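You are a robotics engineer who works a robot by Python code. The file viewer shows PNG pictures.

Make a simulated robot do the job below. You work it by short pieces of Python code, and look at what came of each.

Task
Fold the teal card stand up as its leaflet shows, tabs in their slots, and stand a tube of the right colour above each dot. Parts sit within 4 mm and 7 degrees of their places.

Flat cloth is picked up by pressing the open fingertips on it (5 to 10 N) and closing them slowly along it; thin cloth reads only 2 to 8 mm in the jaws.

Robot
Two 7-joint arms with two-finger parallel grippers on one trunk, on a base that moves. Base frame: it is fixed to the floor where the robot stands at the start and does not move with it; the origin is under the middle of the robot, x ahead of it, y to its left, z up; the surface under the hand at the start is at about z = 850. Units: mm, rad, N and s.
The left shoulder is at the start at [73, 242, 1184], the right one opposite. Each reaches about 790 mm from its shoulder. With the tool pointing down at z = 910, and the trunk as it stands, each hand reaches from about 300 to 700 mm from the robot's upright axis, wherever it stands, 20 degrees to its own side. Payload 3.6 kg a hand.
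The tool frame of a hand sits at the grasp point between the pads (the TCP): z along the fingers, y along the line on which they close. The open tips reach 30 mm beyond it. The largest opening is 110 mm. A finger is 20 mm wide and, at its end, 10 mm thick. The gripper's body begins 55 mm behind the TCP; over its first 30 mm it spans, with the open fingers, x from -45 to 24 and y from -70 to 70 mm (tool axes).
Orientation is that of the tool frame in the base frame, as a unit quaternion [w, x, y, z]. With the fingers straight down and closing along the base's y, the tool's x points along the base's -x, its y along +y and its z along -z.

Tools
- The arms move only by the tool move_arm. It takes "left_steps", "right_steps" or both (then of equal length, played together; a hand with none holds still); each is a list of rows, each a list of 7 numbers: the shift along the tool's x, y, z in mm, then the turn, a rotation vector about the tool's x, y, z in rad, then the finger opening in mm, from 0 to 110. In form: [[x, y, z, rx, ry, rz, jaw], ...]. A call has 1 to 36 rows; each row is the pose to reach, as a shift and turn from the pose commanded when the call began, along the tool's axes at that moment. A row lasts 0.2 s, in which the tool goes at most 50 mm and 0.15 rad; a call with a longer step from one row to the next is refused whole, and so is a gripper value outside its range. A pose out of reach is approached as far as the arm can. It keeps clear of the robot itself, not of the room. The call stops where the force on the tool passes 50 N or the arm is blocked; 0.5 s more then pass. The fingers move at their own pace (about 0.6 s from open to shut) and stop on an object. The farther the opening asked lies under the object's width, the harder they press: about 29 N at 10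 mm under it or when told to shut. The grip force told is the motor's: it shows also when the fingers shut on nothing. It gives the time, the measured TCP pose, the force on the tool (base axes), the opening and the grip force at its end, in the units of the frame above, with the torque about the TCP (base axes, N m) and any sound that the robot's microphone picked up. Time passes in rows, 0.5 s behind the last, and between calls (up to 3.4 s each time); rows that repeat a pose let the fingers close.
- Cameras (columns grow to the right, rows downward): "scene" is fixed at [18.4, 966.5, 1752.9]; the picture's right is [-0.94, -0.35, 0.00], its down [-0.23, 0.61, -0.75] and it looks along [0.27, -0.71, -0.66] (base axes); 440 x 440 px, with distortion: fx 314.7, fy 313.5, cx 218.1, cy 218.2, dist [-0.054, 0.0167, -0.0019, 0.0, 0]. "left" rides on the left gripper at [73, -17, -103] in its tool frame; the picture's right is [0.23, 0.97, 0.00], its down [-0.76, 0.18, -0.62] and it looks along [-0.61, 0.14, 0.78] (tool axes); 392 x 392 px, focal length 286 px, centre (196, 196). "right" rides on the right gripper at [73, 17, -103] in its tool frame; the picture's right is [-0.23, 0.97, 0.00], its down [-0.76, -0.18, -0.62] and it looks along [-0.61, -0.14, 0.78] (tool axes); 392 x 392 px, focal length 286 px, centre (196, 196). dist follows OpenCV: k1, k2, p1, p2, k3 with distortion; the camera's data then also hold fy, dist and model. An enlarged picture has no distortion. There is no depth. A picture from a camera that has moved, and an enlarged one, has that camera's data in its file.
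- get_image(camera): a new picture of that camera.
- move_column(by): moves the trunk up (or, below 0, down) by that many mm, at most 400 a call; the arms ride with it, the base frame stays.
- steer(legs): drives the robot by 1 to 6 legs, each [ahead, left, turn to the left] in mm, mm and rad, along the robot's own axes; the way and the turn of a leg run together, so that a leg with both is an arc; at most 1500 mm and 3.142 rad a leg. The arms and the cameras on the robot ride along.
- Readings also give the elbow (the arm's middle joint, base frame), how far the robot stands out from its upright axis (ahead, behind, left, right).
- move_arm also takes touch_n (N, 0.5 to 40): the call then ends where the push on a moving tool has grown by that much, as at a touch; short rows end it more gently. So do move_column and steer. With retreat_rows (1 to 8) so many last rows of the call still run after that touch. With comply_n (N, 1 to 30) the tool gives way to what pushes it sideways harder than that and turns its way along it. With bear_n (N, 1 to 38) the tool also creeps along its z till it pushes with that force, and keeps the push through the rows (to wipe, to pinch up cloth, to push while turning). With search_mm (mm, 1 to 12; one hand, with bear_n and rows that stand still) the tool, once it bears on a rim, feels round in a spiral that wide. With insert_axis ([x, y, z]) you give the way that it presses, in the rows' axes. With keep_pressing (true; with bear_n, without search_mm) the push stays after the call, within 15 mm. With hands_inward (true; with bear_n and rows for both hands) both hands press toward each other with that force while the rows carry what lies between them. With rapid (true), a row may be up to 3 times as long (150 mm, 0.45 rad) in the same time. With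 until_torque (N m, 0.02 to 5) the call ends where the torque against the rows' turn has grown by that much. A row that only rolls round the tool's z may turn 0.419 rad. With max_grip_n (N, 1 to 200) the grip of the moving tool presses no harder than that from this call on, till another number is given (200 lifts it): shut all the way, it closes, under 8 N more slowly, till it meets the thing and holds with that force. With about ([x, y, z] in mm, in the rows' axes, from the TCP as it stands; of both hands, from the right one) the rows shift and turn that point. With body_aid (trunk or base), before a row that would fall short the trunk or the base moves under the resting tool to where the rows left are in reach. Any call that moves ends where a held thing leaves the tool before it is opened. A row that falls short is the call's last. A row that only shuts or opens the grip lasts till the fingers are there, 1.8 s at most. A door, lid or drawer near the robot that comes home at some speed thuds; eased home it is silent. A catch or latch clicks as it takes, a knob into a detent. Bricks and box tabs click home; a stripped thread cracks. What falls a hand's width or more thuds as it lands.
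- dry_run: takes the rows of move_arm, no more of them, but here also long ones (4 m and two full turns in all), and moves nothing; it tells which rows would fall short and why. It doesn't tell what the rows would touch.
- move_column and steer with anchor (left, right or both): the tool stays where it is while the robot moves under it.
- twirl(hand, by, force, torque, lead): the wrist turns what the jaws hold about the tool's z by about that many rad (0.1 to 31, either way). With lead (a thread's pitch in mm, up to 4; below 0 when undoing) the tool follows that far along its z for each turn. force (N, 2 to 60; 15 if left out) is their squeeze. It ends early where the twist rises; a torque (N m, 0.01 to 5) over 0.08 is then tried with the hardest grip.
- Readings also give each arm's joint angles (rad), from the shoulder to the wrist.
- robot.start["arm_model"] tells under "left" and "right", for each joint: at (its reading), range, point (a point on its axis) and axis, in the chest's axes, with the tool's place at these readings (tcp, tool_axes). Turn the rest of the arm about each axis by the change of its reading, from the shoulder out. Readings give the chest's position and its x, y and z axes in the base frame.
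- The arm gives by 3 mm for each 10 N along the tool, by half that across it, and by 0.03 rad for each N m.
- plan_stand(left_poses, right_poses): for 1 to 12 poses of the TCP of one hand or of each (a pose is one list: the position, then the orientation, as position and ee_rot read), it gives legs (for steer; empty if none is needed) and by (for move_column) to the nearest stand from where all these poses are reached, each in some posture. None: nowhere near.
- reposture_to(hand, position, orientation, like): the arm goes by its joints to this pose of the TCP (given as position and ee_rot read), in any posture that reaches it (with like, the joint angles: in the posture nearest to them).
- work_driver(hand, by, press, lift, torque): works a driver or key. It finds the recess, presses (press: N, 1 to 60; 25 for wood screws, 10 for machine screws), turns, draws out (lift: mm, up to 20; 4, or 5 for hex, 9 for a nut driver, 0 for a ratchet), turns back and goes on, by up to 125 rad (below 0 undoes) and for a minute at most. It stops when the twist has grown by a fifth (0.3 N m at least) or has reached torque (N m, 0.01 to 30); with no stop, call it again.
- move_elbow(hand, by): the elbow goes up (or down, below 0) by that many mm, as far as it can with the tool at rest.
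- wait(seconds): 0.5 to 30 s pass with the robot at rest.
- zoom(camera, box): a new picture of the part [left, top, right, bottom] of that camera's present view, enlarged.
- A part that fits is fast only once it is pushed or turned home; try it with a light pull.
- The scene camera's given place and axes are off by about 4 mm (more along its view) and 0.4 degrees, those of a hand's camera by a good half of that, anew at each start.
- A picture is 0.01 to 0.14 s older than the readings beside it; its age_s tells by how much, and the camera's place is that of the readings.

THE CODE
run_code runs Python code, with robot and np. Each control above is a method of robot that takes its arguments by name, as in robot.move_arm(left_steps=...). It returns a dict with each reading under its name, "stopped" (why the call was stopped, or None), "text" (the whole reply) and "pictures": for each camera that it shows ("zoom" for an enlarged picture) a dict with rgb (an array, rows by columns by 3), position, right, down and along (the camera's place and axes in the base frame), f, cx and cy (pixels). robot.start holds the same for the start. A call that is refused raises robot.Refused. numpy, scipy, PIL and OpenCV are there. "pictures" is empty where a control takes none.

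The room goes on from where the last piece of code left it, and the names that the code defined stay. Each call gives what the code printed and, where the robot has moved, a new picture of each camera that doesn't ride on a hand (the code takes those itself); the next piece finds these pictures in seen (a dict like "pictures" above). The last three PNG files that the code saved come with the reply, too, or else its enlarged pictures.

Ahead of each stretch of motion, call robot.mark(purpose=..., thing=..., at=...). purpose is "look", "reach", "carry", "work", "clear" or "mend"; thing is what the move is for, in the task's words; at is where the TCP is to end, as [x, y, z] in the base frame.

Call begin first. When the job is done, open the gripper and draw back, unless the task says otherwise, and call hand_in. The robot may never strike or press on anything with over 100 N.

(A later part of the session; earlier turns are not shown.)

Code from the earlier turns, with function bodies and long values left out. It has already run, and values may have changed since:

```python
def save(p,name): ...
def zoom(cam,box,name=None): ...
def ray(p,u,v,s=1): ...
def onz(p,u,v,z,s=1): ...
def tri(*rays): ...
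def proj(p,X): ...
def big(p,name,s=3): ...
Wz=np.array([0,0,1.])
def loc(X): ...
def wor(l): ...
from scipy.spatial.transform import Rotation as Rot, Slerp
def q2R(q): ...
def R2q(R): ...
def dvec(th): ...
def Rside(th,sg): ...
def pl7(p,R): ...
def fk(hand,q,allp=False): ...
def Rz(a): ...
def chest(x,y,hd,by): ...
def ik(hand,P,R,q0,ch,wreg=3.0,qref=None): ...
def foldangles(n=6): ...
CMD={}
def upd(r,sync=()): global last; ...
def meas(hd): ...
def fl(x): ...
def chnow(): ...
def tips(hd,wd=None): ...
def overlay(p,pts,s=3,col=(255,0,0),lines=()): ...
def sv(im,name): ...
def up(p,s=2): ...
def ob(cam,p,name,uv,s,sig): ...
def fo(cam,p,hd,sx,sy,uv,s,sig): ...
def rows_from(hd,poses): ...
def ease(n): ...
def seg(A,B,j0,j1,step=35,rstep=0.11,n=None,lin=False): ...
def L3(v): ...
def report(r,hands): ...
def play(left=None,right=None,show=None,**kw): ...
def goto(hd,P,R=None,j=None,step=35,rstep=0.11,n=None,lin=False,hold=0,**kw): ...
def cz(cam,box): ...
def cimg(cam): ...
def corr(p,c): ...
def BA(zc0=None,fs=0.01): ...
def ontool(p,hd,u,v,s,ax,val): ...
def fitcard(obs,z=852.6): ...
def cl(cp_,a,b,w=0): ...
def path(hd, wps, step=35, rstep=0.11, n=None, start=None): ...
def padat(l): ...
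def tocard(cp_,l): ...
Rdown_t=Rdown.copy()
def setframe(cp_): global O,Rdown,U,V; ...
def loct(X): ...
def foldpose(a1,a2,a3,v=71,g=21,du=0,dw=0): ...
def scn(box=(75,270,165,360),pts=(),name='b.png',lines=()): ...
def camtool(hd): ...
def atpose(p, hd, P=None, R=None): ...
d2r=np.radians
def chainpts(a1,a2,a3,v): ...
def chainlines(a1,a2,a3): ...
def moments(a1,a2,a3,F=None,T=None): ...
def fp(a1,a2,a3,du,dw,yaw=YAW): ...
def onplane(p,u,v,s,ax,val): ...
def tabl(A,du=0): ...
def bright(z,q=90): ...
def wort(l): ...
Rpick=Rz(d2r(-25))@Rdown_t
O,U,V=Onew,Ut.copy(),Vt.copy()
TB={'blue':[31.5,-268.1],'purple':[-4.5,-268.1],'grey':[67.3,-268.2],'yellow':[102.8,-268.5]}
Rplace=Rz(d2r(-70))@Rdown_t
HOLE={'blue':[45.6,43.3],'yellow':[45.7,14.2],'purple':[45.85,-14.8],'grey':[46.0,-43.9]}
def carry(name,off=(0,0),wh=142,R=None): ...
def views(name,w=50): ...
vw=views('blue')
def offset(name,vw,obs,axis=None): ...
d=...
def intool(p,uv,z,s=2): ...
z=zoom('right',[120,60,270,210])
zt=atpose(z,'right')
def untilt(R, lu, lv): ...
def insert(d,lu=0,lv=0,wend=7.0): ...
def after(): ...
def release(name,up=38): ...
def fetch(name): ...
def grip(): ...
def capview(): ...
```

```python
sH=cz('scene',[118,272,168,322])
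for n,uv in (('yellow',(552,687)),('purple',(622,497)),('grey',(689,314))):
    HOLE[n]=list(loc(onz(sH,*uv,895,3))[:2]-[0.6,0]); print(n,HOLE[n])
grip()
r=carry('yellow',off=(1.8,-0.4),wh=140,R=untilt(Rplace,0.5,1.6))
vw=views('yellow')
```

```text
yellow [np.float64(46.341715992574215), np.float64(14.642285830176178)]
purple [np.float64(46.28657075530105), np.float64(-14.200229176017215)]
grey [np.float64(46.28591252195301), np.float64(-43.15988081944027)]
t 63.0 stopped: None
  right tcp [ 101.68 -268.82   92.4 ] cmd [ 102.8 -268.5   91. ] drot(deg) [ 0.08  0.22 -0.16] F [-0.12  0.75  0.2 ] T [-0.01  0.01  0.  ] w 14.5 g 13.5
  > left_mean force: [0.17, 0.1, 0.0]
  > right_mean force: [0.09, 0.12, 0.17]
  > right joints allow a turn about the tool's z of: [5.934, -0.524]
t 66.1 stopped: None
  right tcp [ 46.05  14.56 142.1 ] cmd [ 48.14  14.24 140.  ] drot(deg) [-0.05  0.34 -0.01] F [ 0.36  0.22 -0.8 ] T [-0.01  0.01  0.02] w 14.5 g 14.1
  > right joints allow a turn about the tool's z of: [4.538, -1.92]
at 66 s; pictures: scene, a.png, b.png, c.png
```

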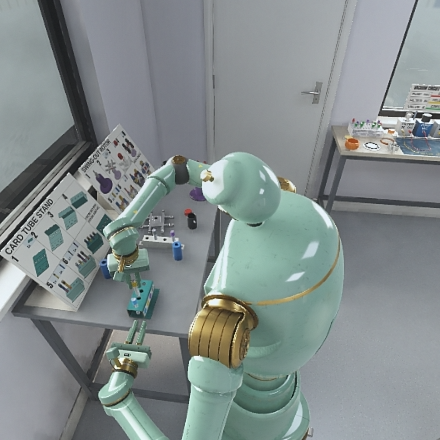

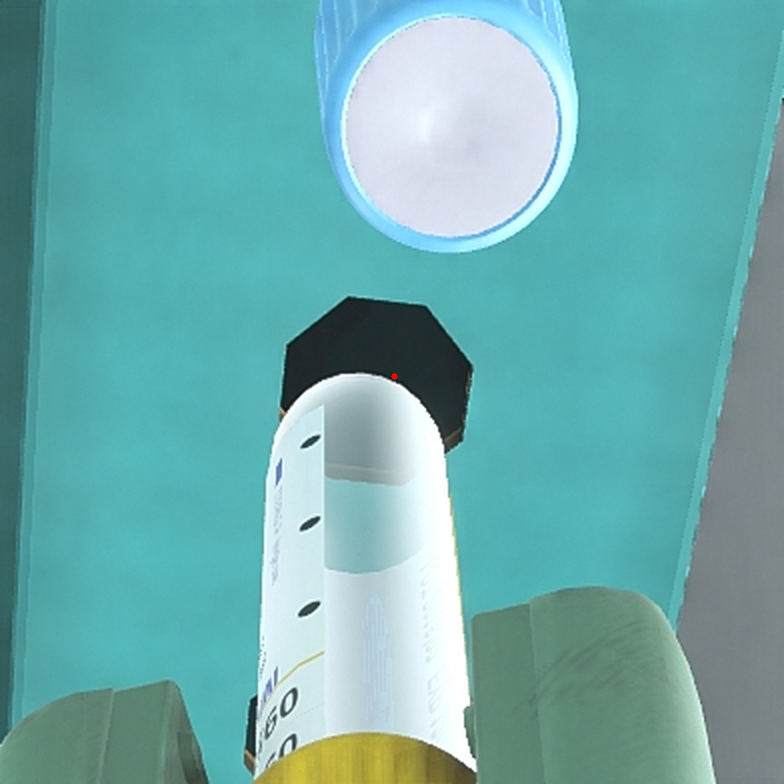

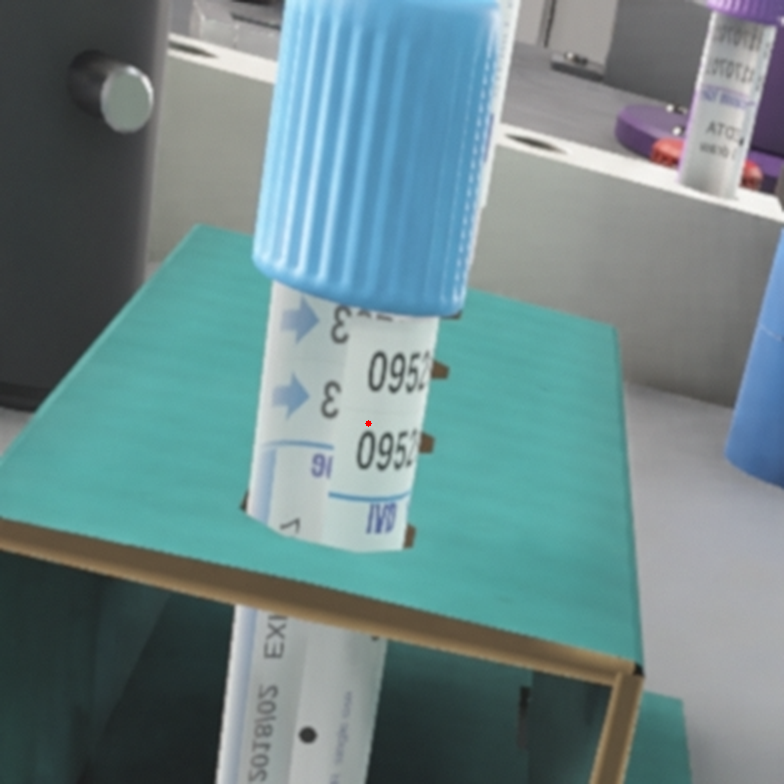

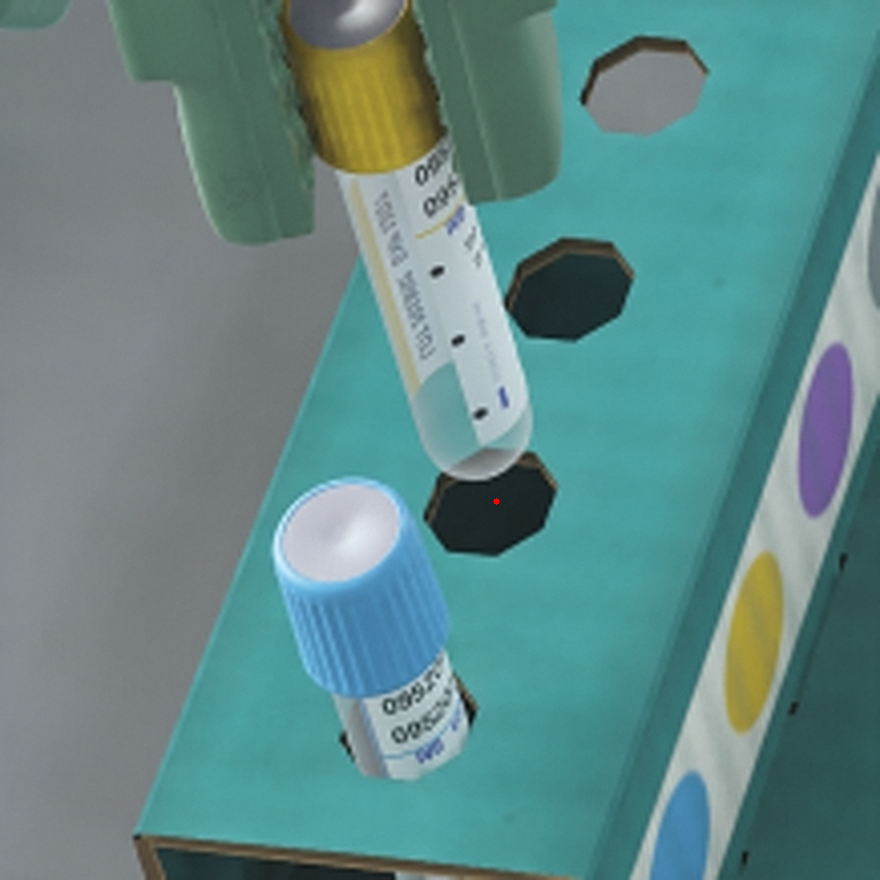

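```python
def offs2(name,vw,obs,hs=(14,15,16)):
    Hh=wor([*HOLE[name],45])
    for cam,(huv,suv) in obs.items():
        p=dict(vw[cam]); o,d=ray(p,*huv,2); e=Hh-o; p['position']=o+(e-d*(e@d))
        print(cam,[L3(onz(p,*suv,895+z,2)-Hh) for z in hs])
    print('in tool',intool(vw['right'],obs['right'][1],81.2))
ob_={'right':((376,391),(358,464)),'scene':((491,502),(475,422))}
d=offset('yellow',vw,ob_); offs2('yellow',vw,ob_)
```

```text
sphere - hole [-1.5   1.04 17.01] err 0.05 in cmd tool [ 0.67 -3.99 77.96] in meas tool [-0.39 -2.17 80.07]
right [array([-1.38, -0.2 , 14.  ]), array([-1.43,  0.19, 15.  ]), array([-1.48,  0.59, 16.  ])]
scene [array([-0.31, -0.9 , 14.  ]), array([-0.69, -0.24, 15.  ]), array([-1.08,  0.42, 16.  ])]
in tool [-2.66 -1.34 81.2 ]
at 66 s; pictures: none, as the robot has not moved
```

```python
r=insert([-0.9,-0.1,15.0],wend=7.0)
after()
```

```text
t 68.8 stopped: None
  right tcp [46.2  15.96 88.8 ] cmd [49.04 14.34 87.  ] drot(deg) [ 0.05 -0.06  0.04] F [-0.58 -1.09 -0.6 ] T [-0.02  0.04  0.01] w 14.5 g 14.2
  > right joints allow a turn about the tool's z of: [4.538, -1.92]
at 69 s; pictures: scene, b.png, a.png
```

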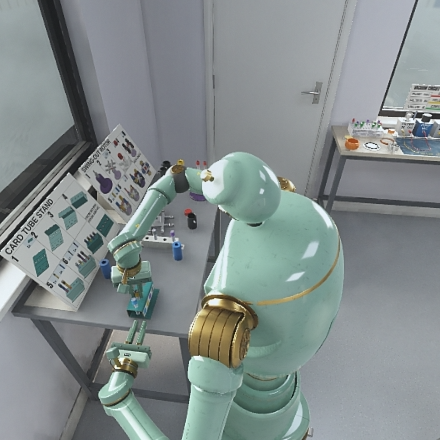

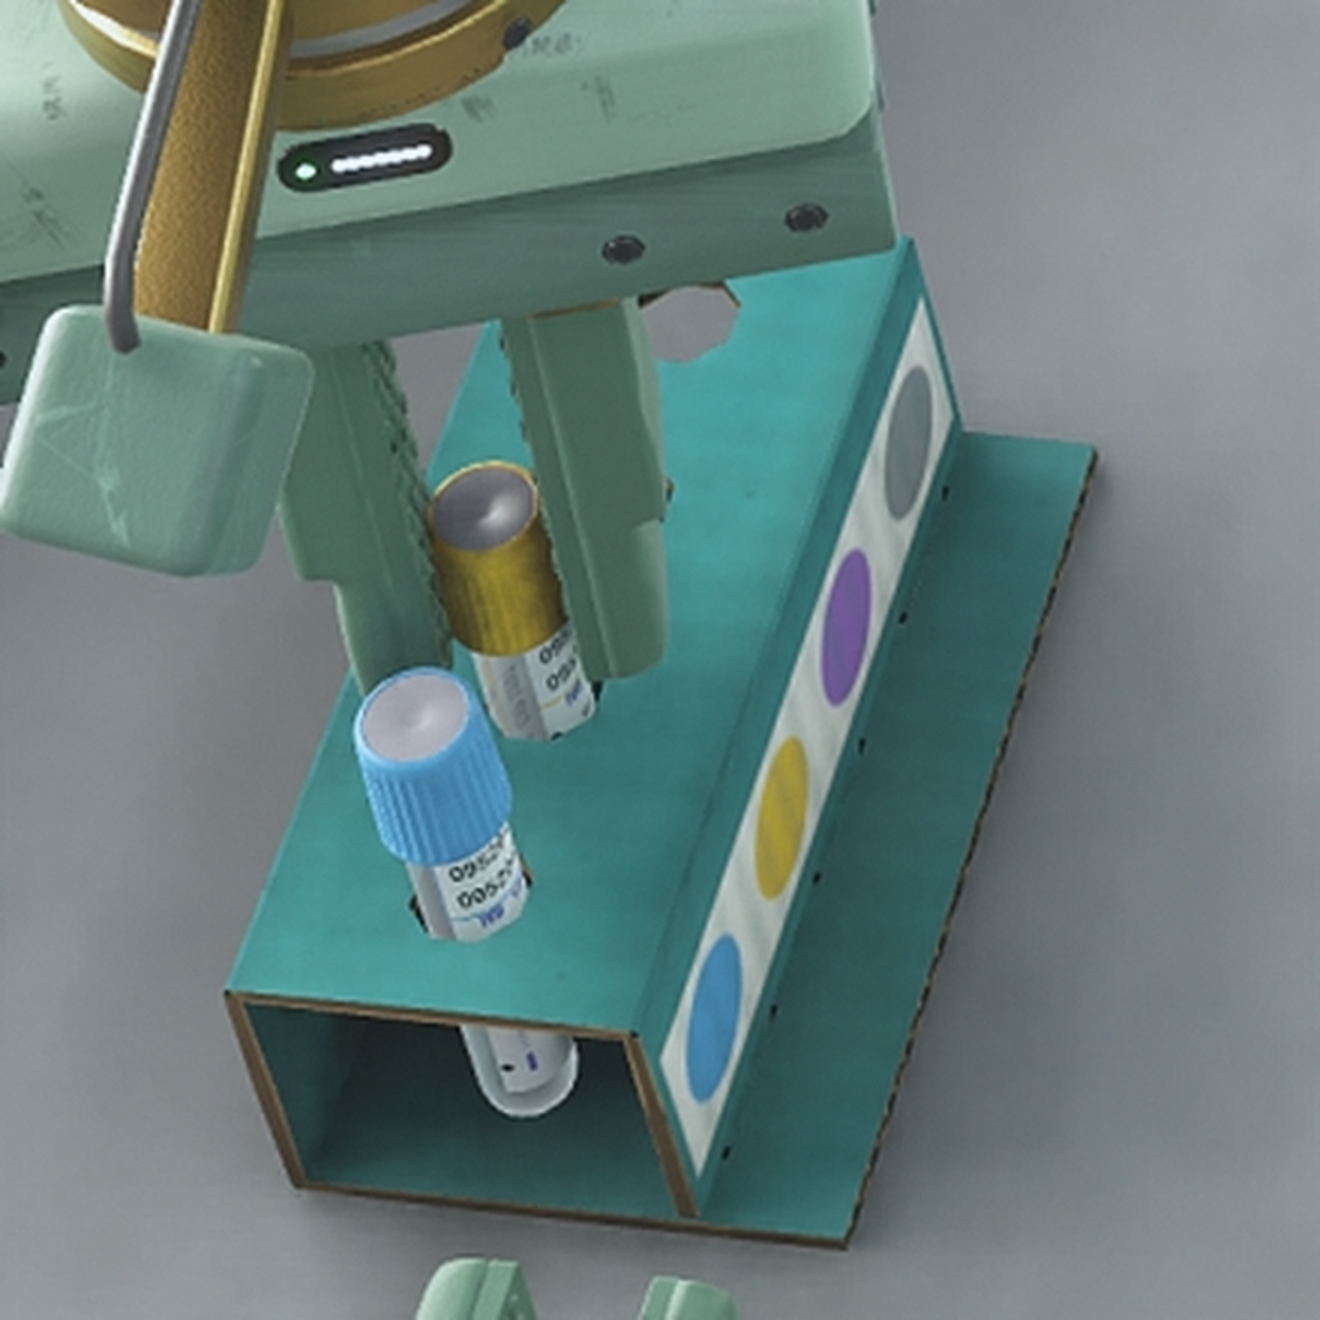

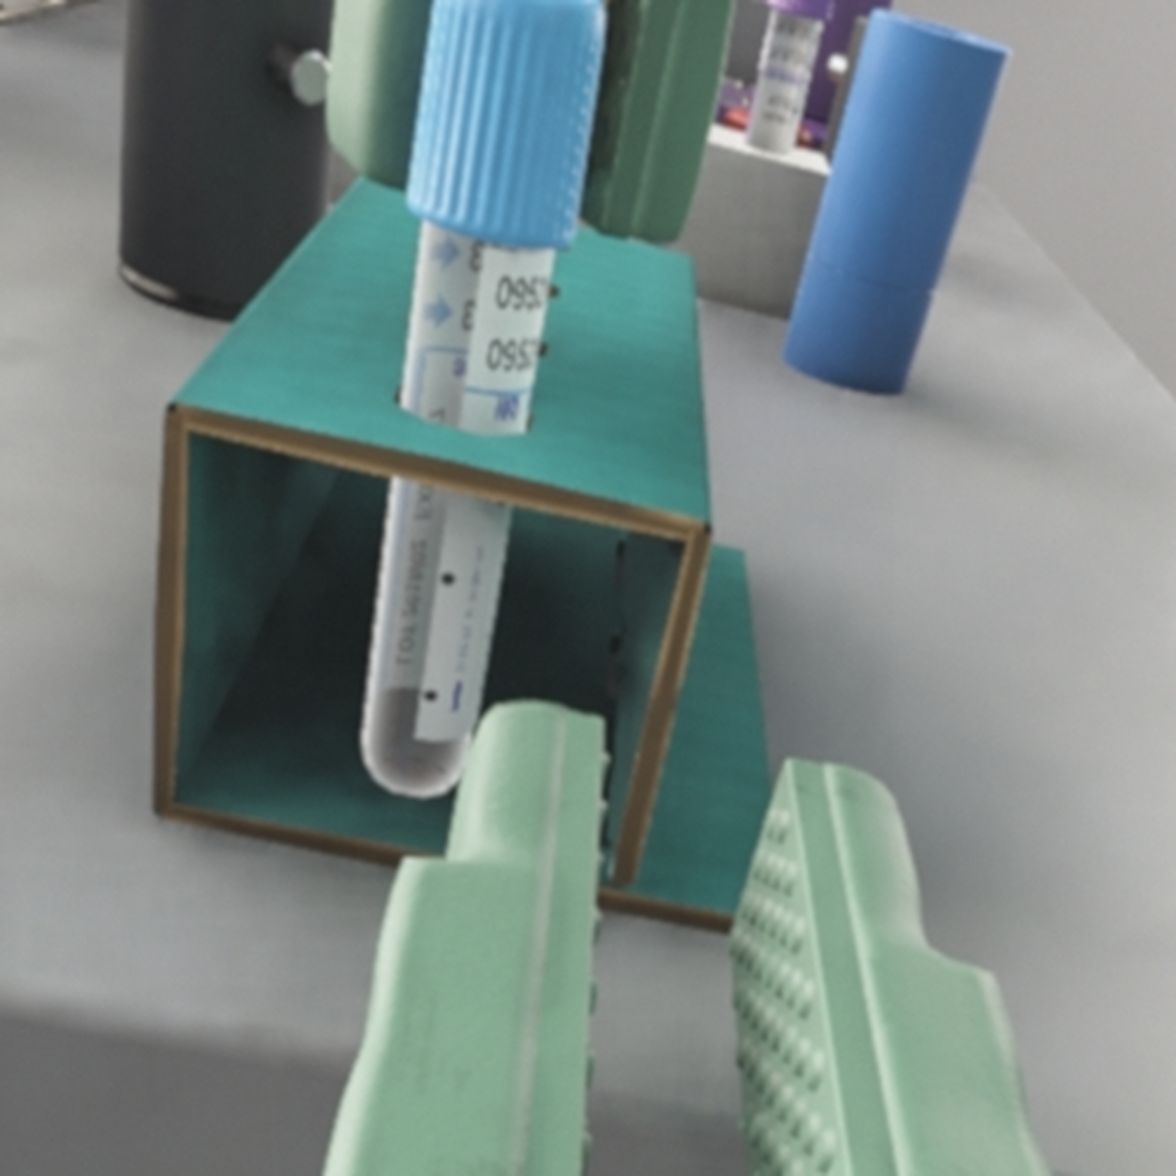

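```python
release('yellow'); fetch('purple'); after(); zc_=capview()
```

```text
t 70.3 stopped: None
  right tcp [ 47.29  15.38 126.3 ] cmd [ 49.04  14.34 125.  ] drot(deg) [ 0.05 -0.06  0.04] F [-0.22 -0.05 -0.3 ] T [-0.03 -0.    0.  ] w 26.6 g 0.0
  > right joints allow a turn about the tool's z of: [4.538, -1.92]
t 73.1 stopped: None
  right tcp [  -6.18 -266.73   92.4 ] cmd [  -4.5 -268.1   91. ] drot(deg) [-0.03  0.25 -0.16] F [-0.    0.82  0.5 ] T [ 0.02 -0.   -0.02] w 32.5 g 0.1
  > right joints allow a turn about the tool's z of: [5.76, -0.698]
at 73 s; pictures: scene, b.png, a.png, c.png
```

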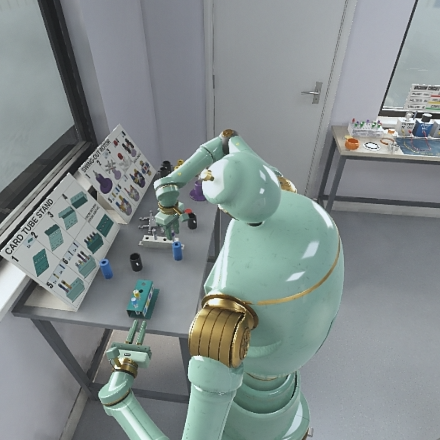

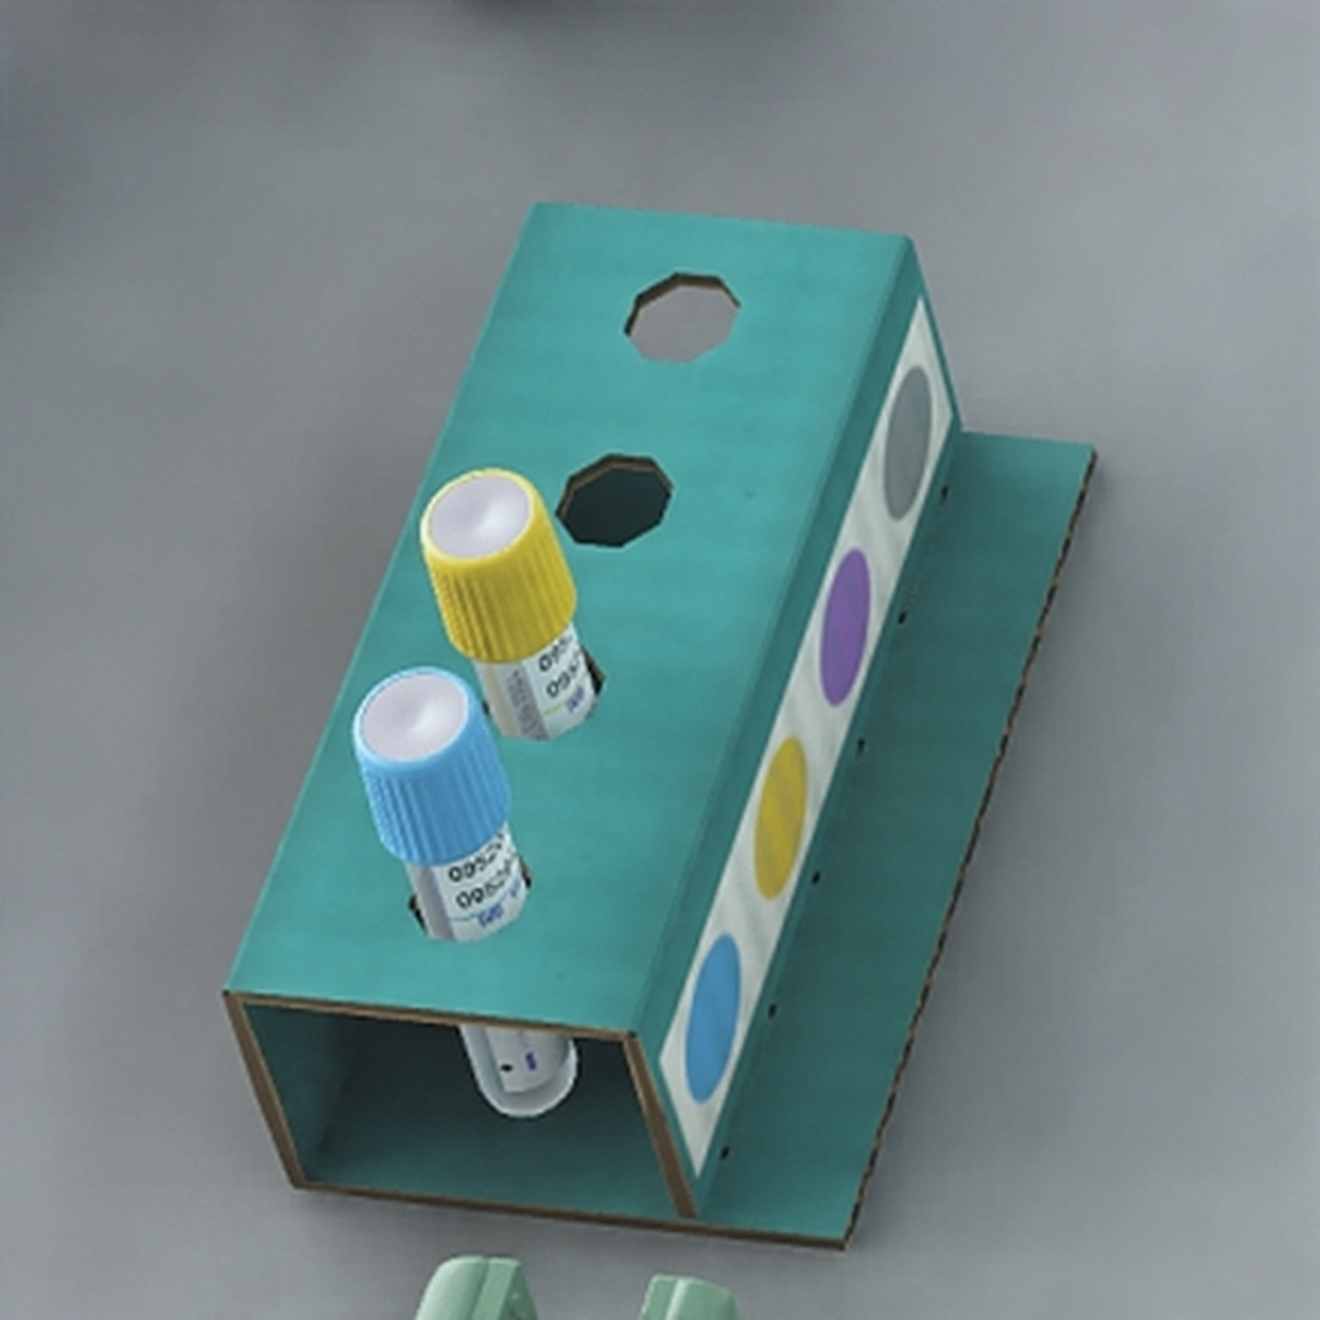

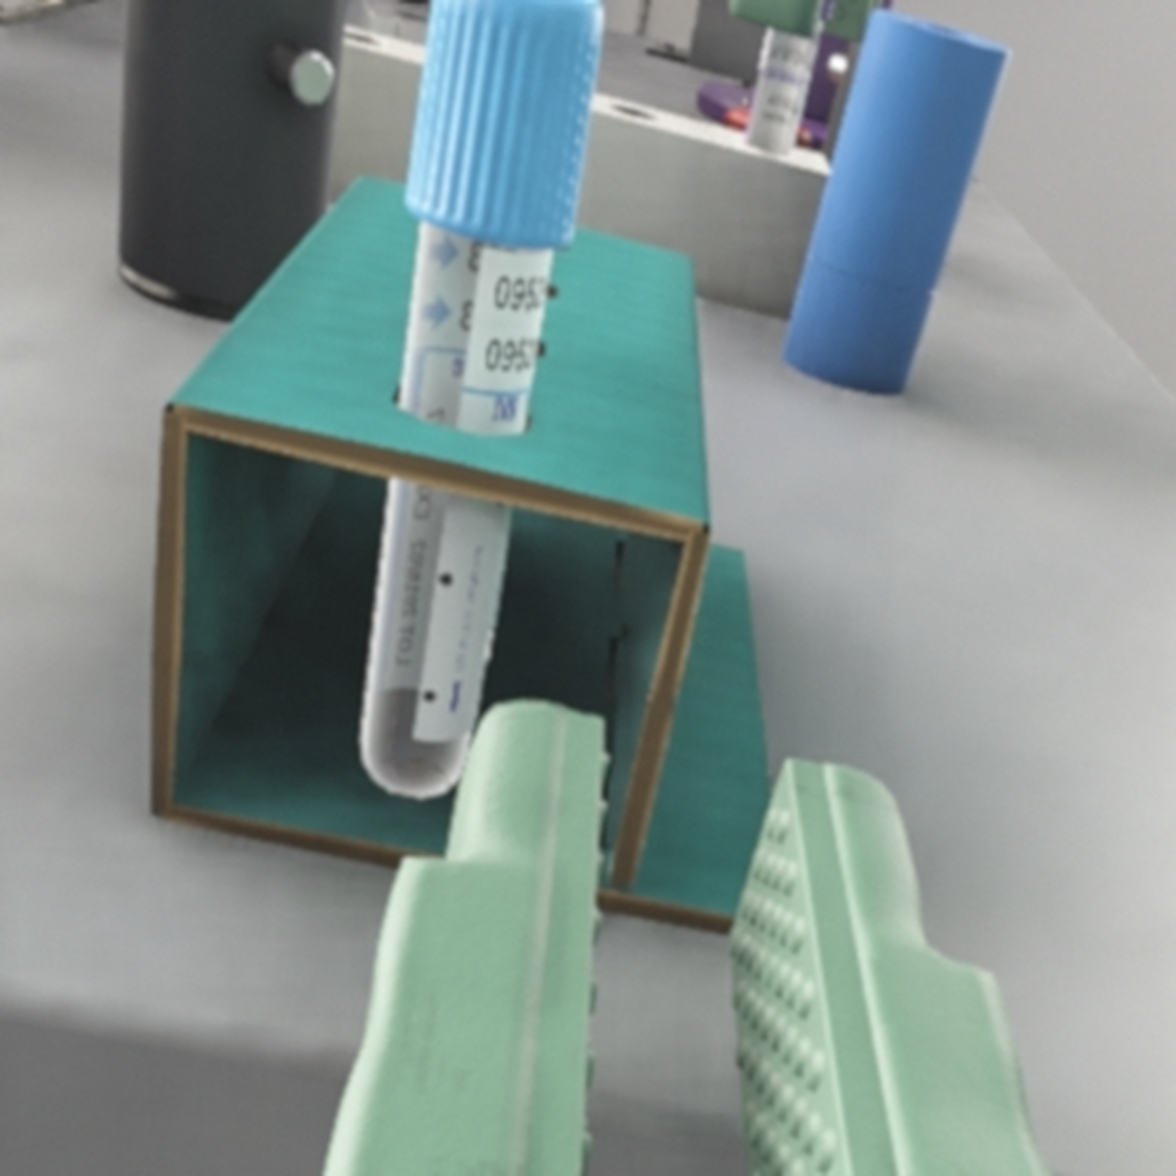

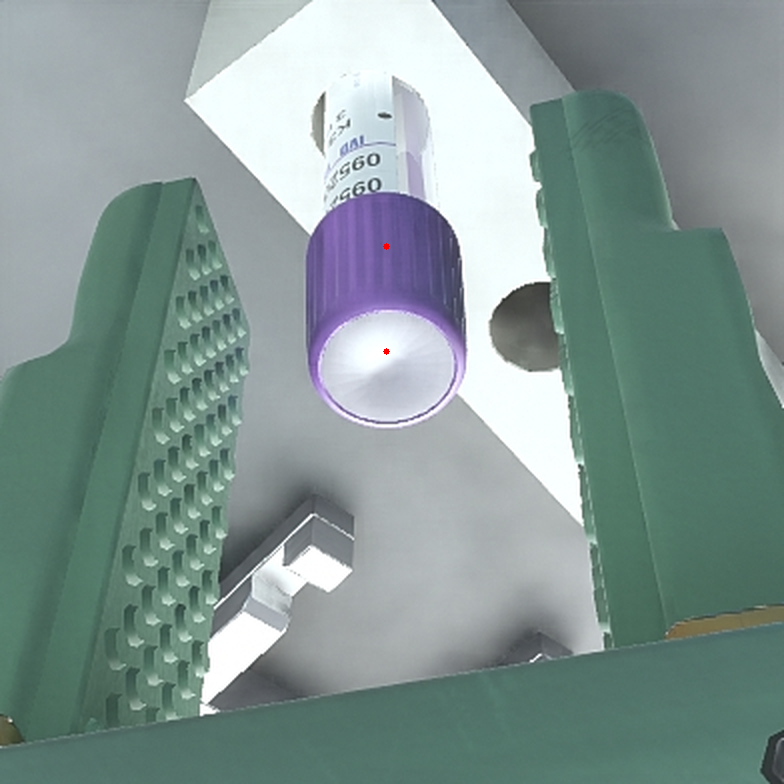

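```python
sH=cz('scene',[118,272,168,322])
for n,uv in (('purple',(614,501)),('grey',(682,318))):
    HOLE[n]=list(loc(onz(sH,*uv,895,3))[:2]-[0.6,0]); print(n,np.array(HOLE[n]))
grip()
r=carry('purple',off=(1.7,0.0),wh=140,R=untilt(Rplace,0.5,1.6))
vw=views('purple')
```

```text
purple [ 47.12 -13.48]
grey [ 47.01 -42.43]
t 74.3 stopped: None
  right tcp [  -7.59 -266.18   92.2 ] cmd [  -4.5 -268.1   91. ] drot(deg) [ 0.04  0.11 -0.16] F [-0.7  -1.17  0.7 ] T [-0.12  0.08  0.  ] w 14.5 g 14.0
  > left_mean force: [-0.06, 0.13, -0.2]
  > right_mean force: [-0.23, -0.09, 0.47]
  > right joints allow a turn about the tool's z of: [5.76, -0.698]
t 77.1 stopped: None
  right tcp [ 47.04 -12.27 141.1 ] cmd [ 48.82 -13.48 140.  ] drot(deg) [-0.11 -0.07 -0.11] F [-0.39  0.1  -0.1 ] T [-0.01 -0.01  0.01] w 14.5 g 14.2
  > right joints allow a turn about the tool's z of: [4.538, -1.92]
at 77 s; pictures: scene, a.png, b.png, c.png
```

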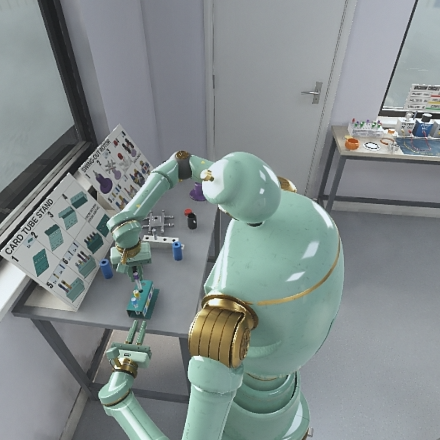

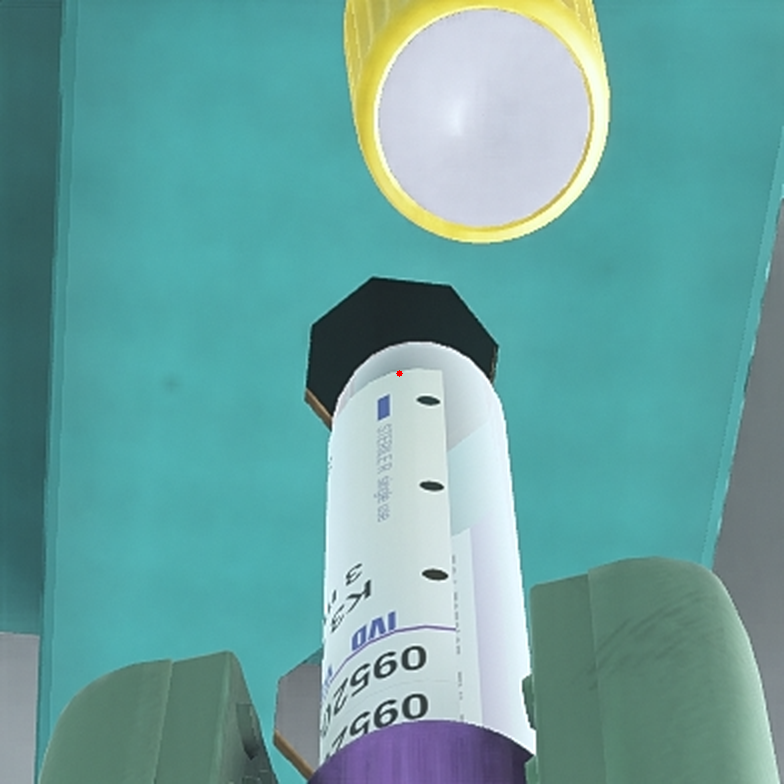

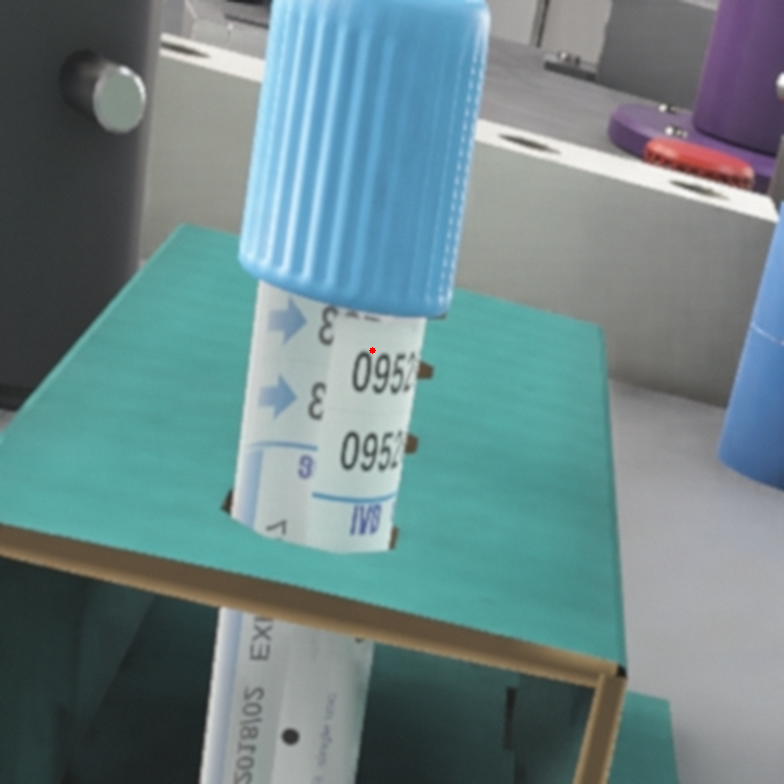

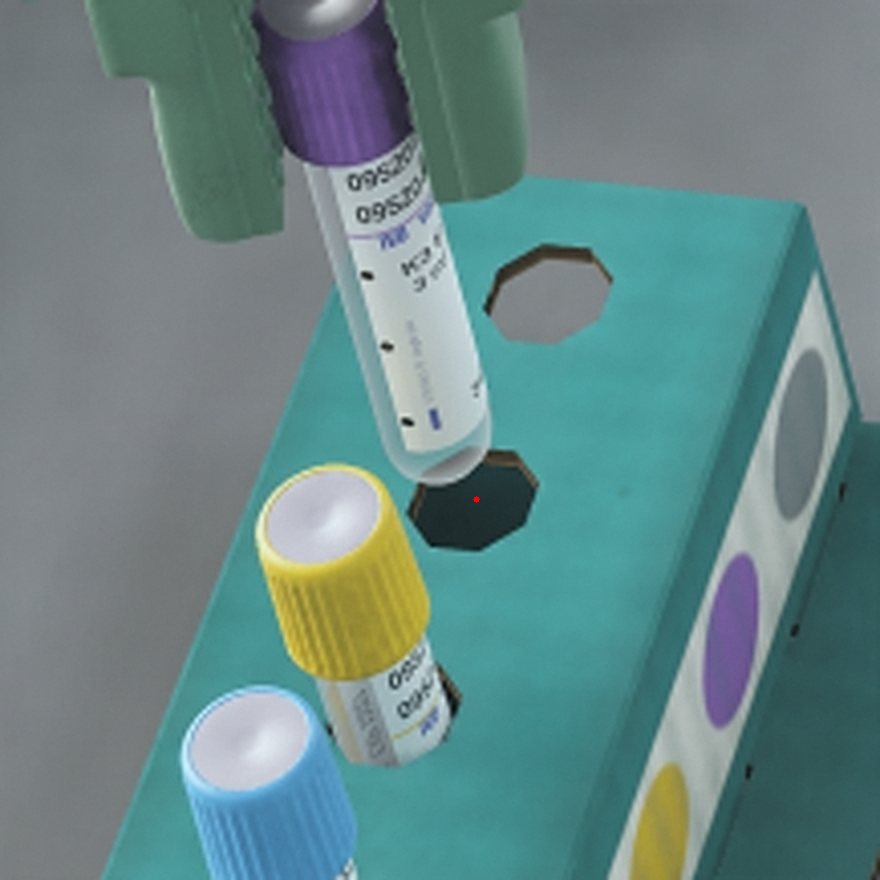

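```python
ob_={'right':((401.5,372),(419,432)),'scene':((473,500),(436,429))}
d=offset('purple',vw,ob_); offs2('purple',vw,ob_)
z=capview()
```

```text
sphere - hole [ 0.92  1.97 16.06] err 0.1 in cmd tool [ 0.28 -1.46 78.95] in meas tool [-1.5  -0.22 80.04]
right [array([ 0.98,  1.07, 14.  ]), array([ 0.92,  1.47, 15.  ]), array([ 0.86,  1.86, 16.  ])]
scene [array([ 1.78,  0.63, 14.  ]), array([ 1.39,  1.32, 15.  ]), array([ 1.  ,  2.02, 16.  ])]
in tool [-2.51 -1.15 81.2 ]
at 77 s; pictures: c.png
```

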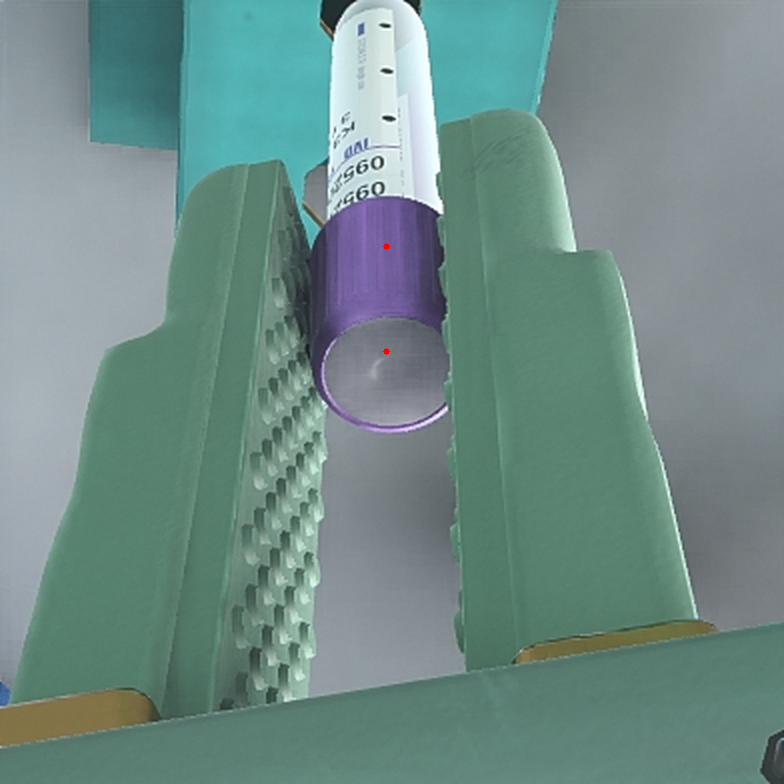

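```python
print(intool(z,(387,371),6.5))
r=insert([1.3,1.7,15.6],0.2,-1.1,wend=7.0)
after()
```

```text
[-2.22 -0.47  6.5 ]
t 80.0 stopped: None
  right tcp [ 45.85 -12.07  88.9 ] cmd [ 47.23 -13.62  86.43] drot(deg) [ 0.02  0.08 -0.12] F [-0.07  0.12  1.1 ] T [-0.04  0.01  0.01] w 14.5 g 13.7
  > right joints allow a turn about the tool's z of: [4.538, -1.92]
at 80 s; pictures: scene, b.png, a.png
```

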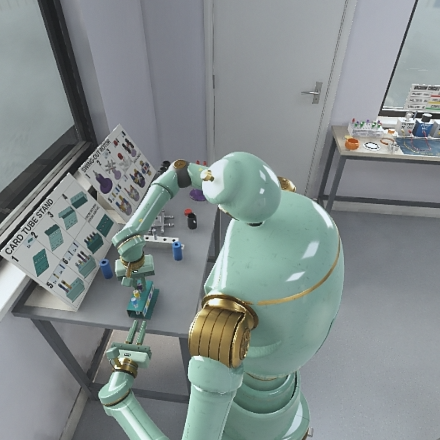

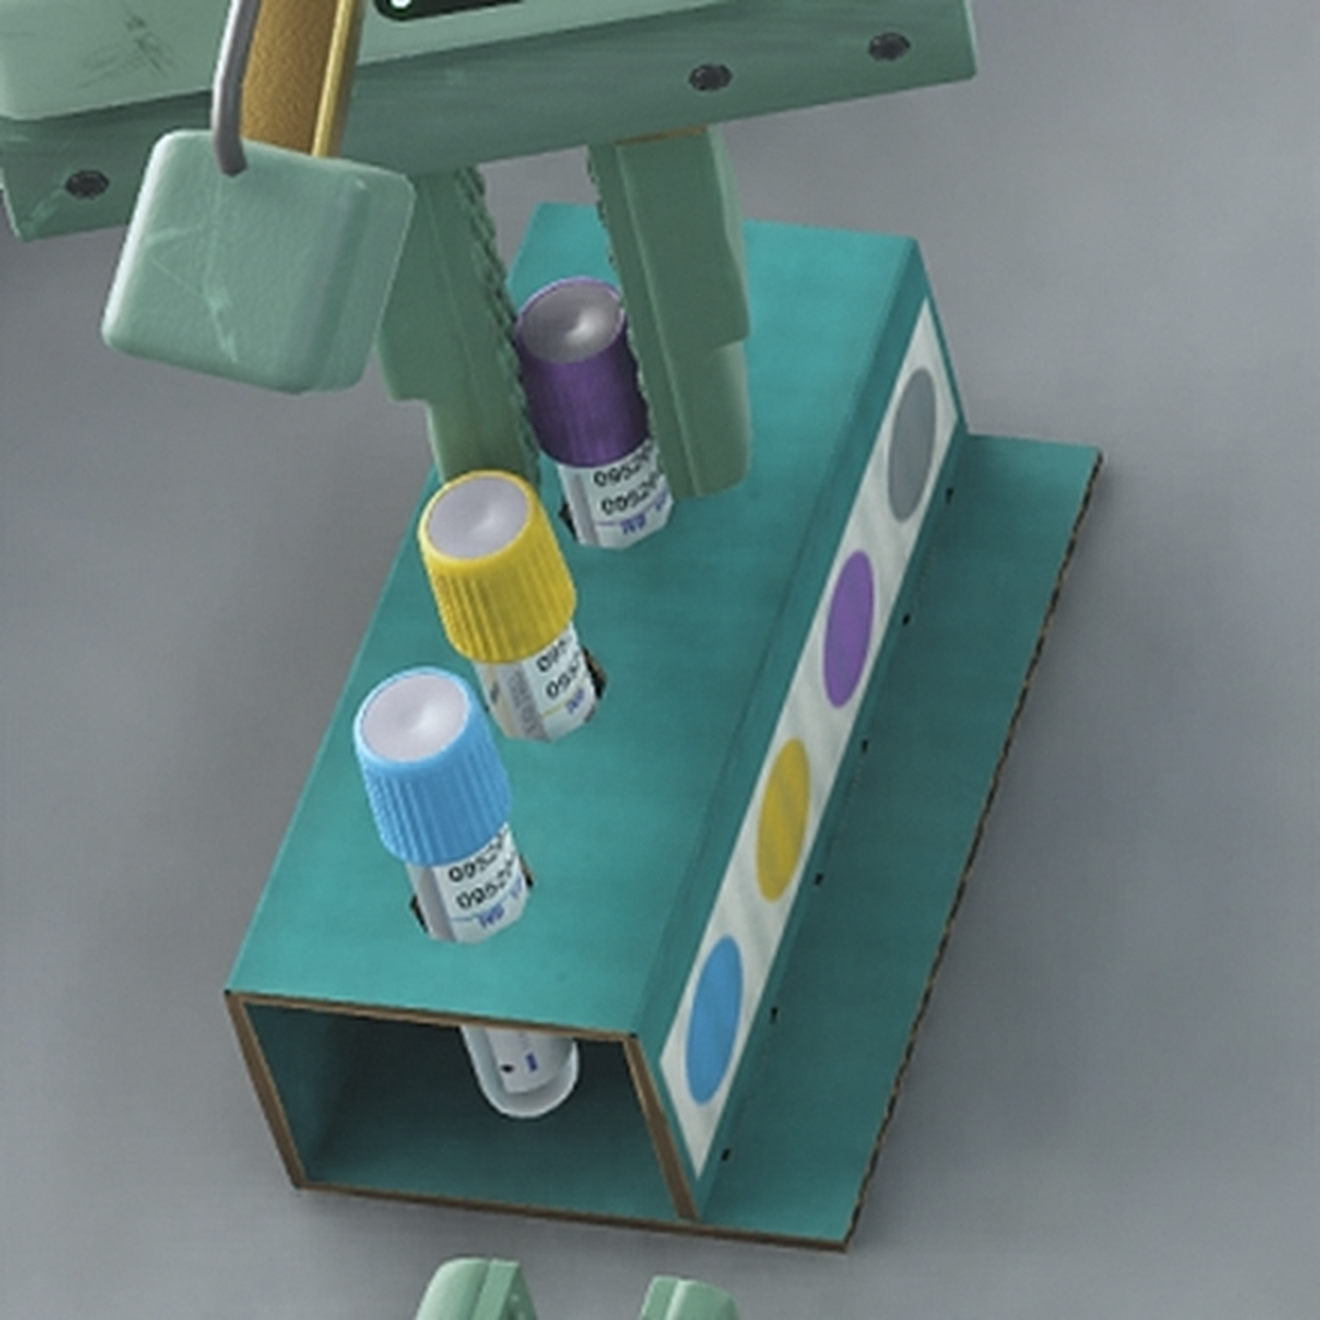

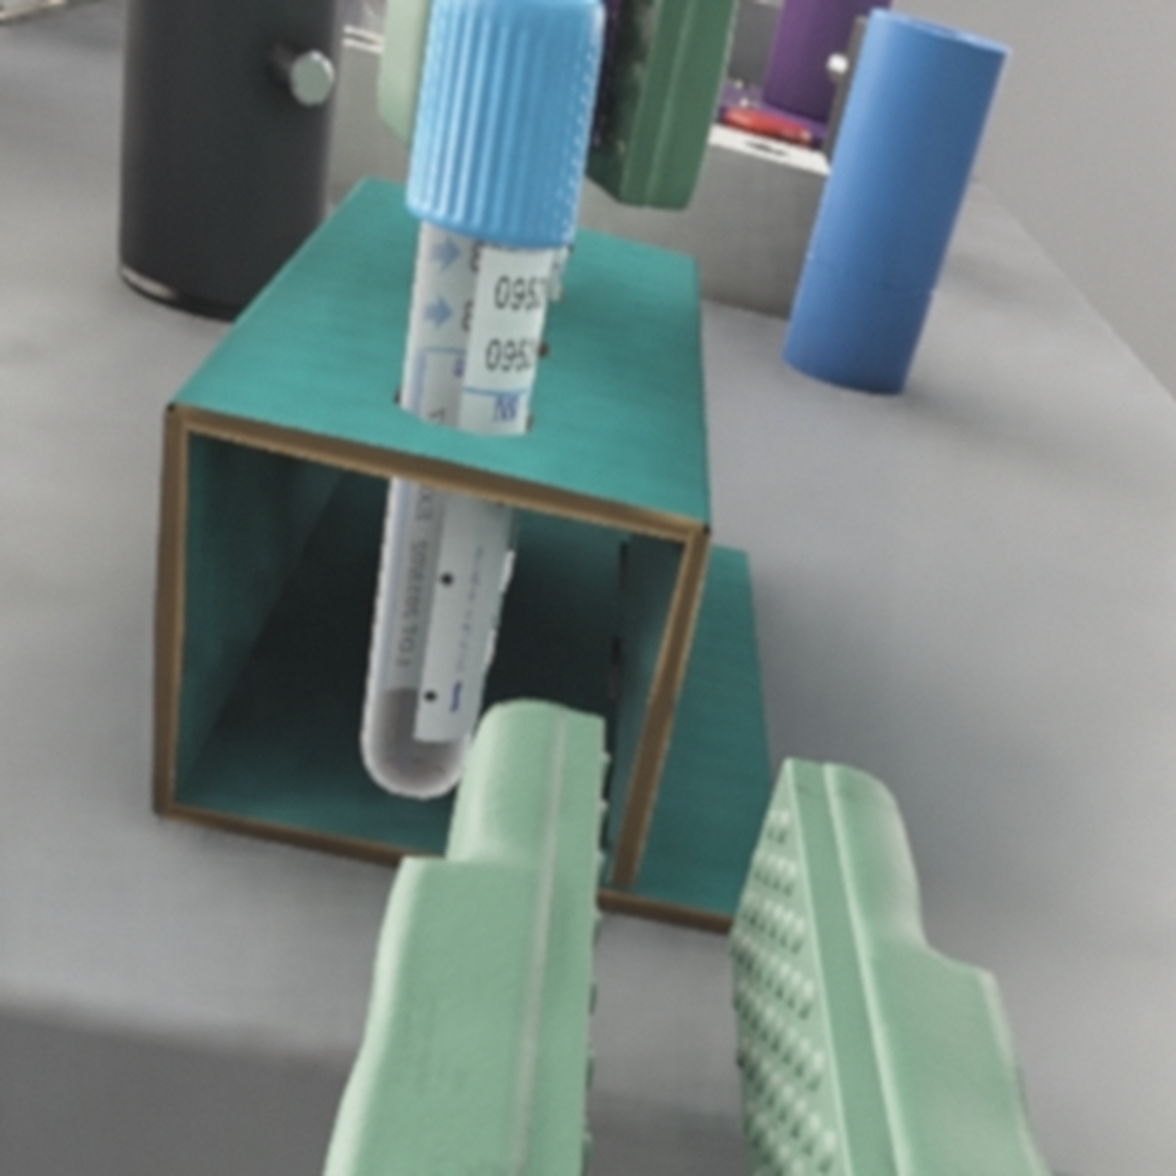

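```python
release('purple'); fetch('grey'); scn(box=(118,272,168,322)); zc_=capview()
```

```text
t 81.5 stopped: None
  right tcp [ 45.05 -12.39 127.5 ] cmd [ 47.23 -13.62 124.43] drot(deg) [ 0.17  0.25 -0.12] F [-0.02 -0.51 -0.3 ] T [ 0.02  0.   -0.01] w 26.5 g 0.0
  > right joints allow a turn about the tool's z of: [4.538, -1.92]
t 84.4 stopped: None
  right tcp [  64.69 -266.36   91.7 ] cmd [  67.3 -268.2   91. ] drot(deg) [0.04 0.11 0.07] F [-0.34 -0.53 -0.1 ] T [ 0.   -0.02  0.01] w 30.3 g 0.2
  > right joints allow a turn about the tool's z of: [5.934, -0.524]
at 84 s; pictures: scene, b.png, c.png
```

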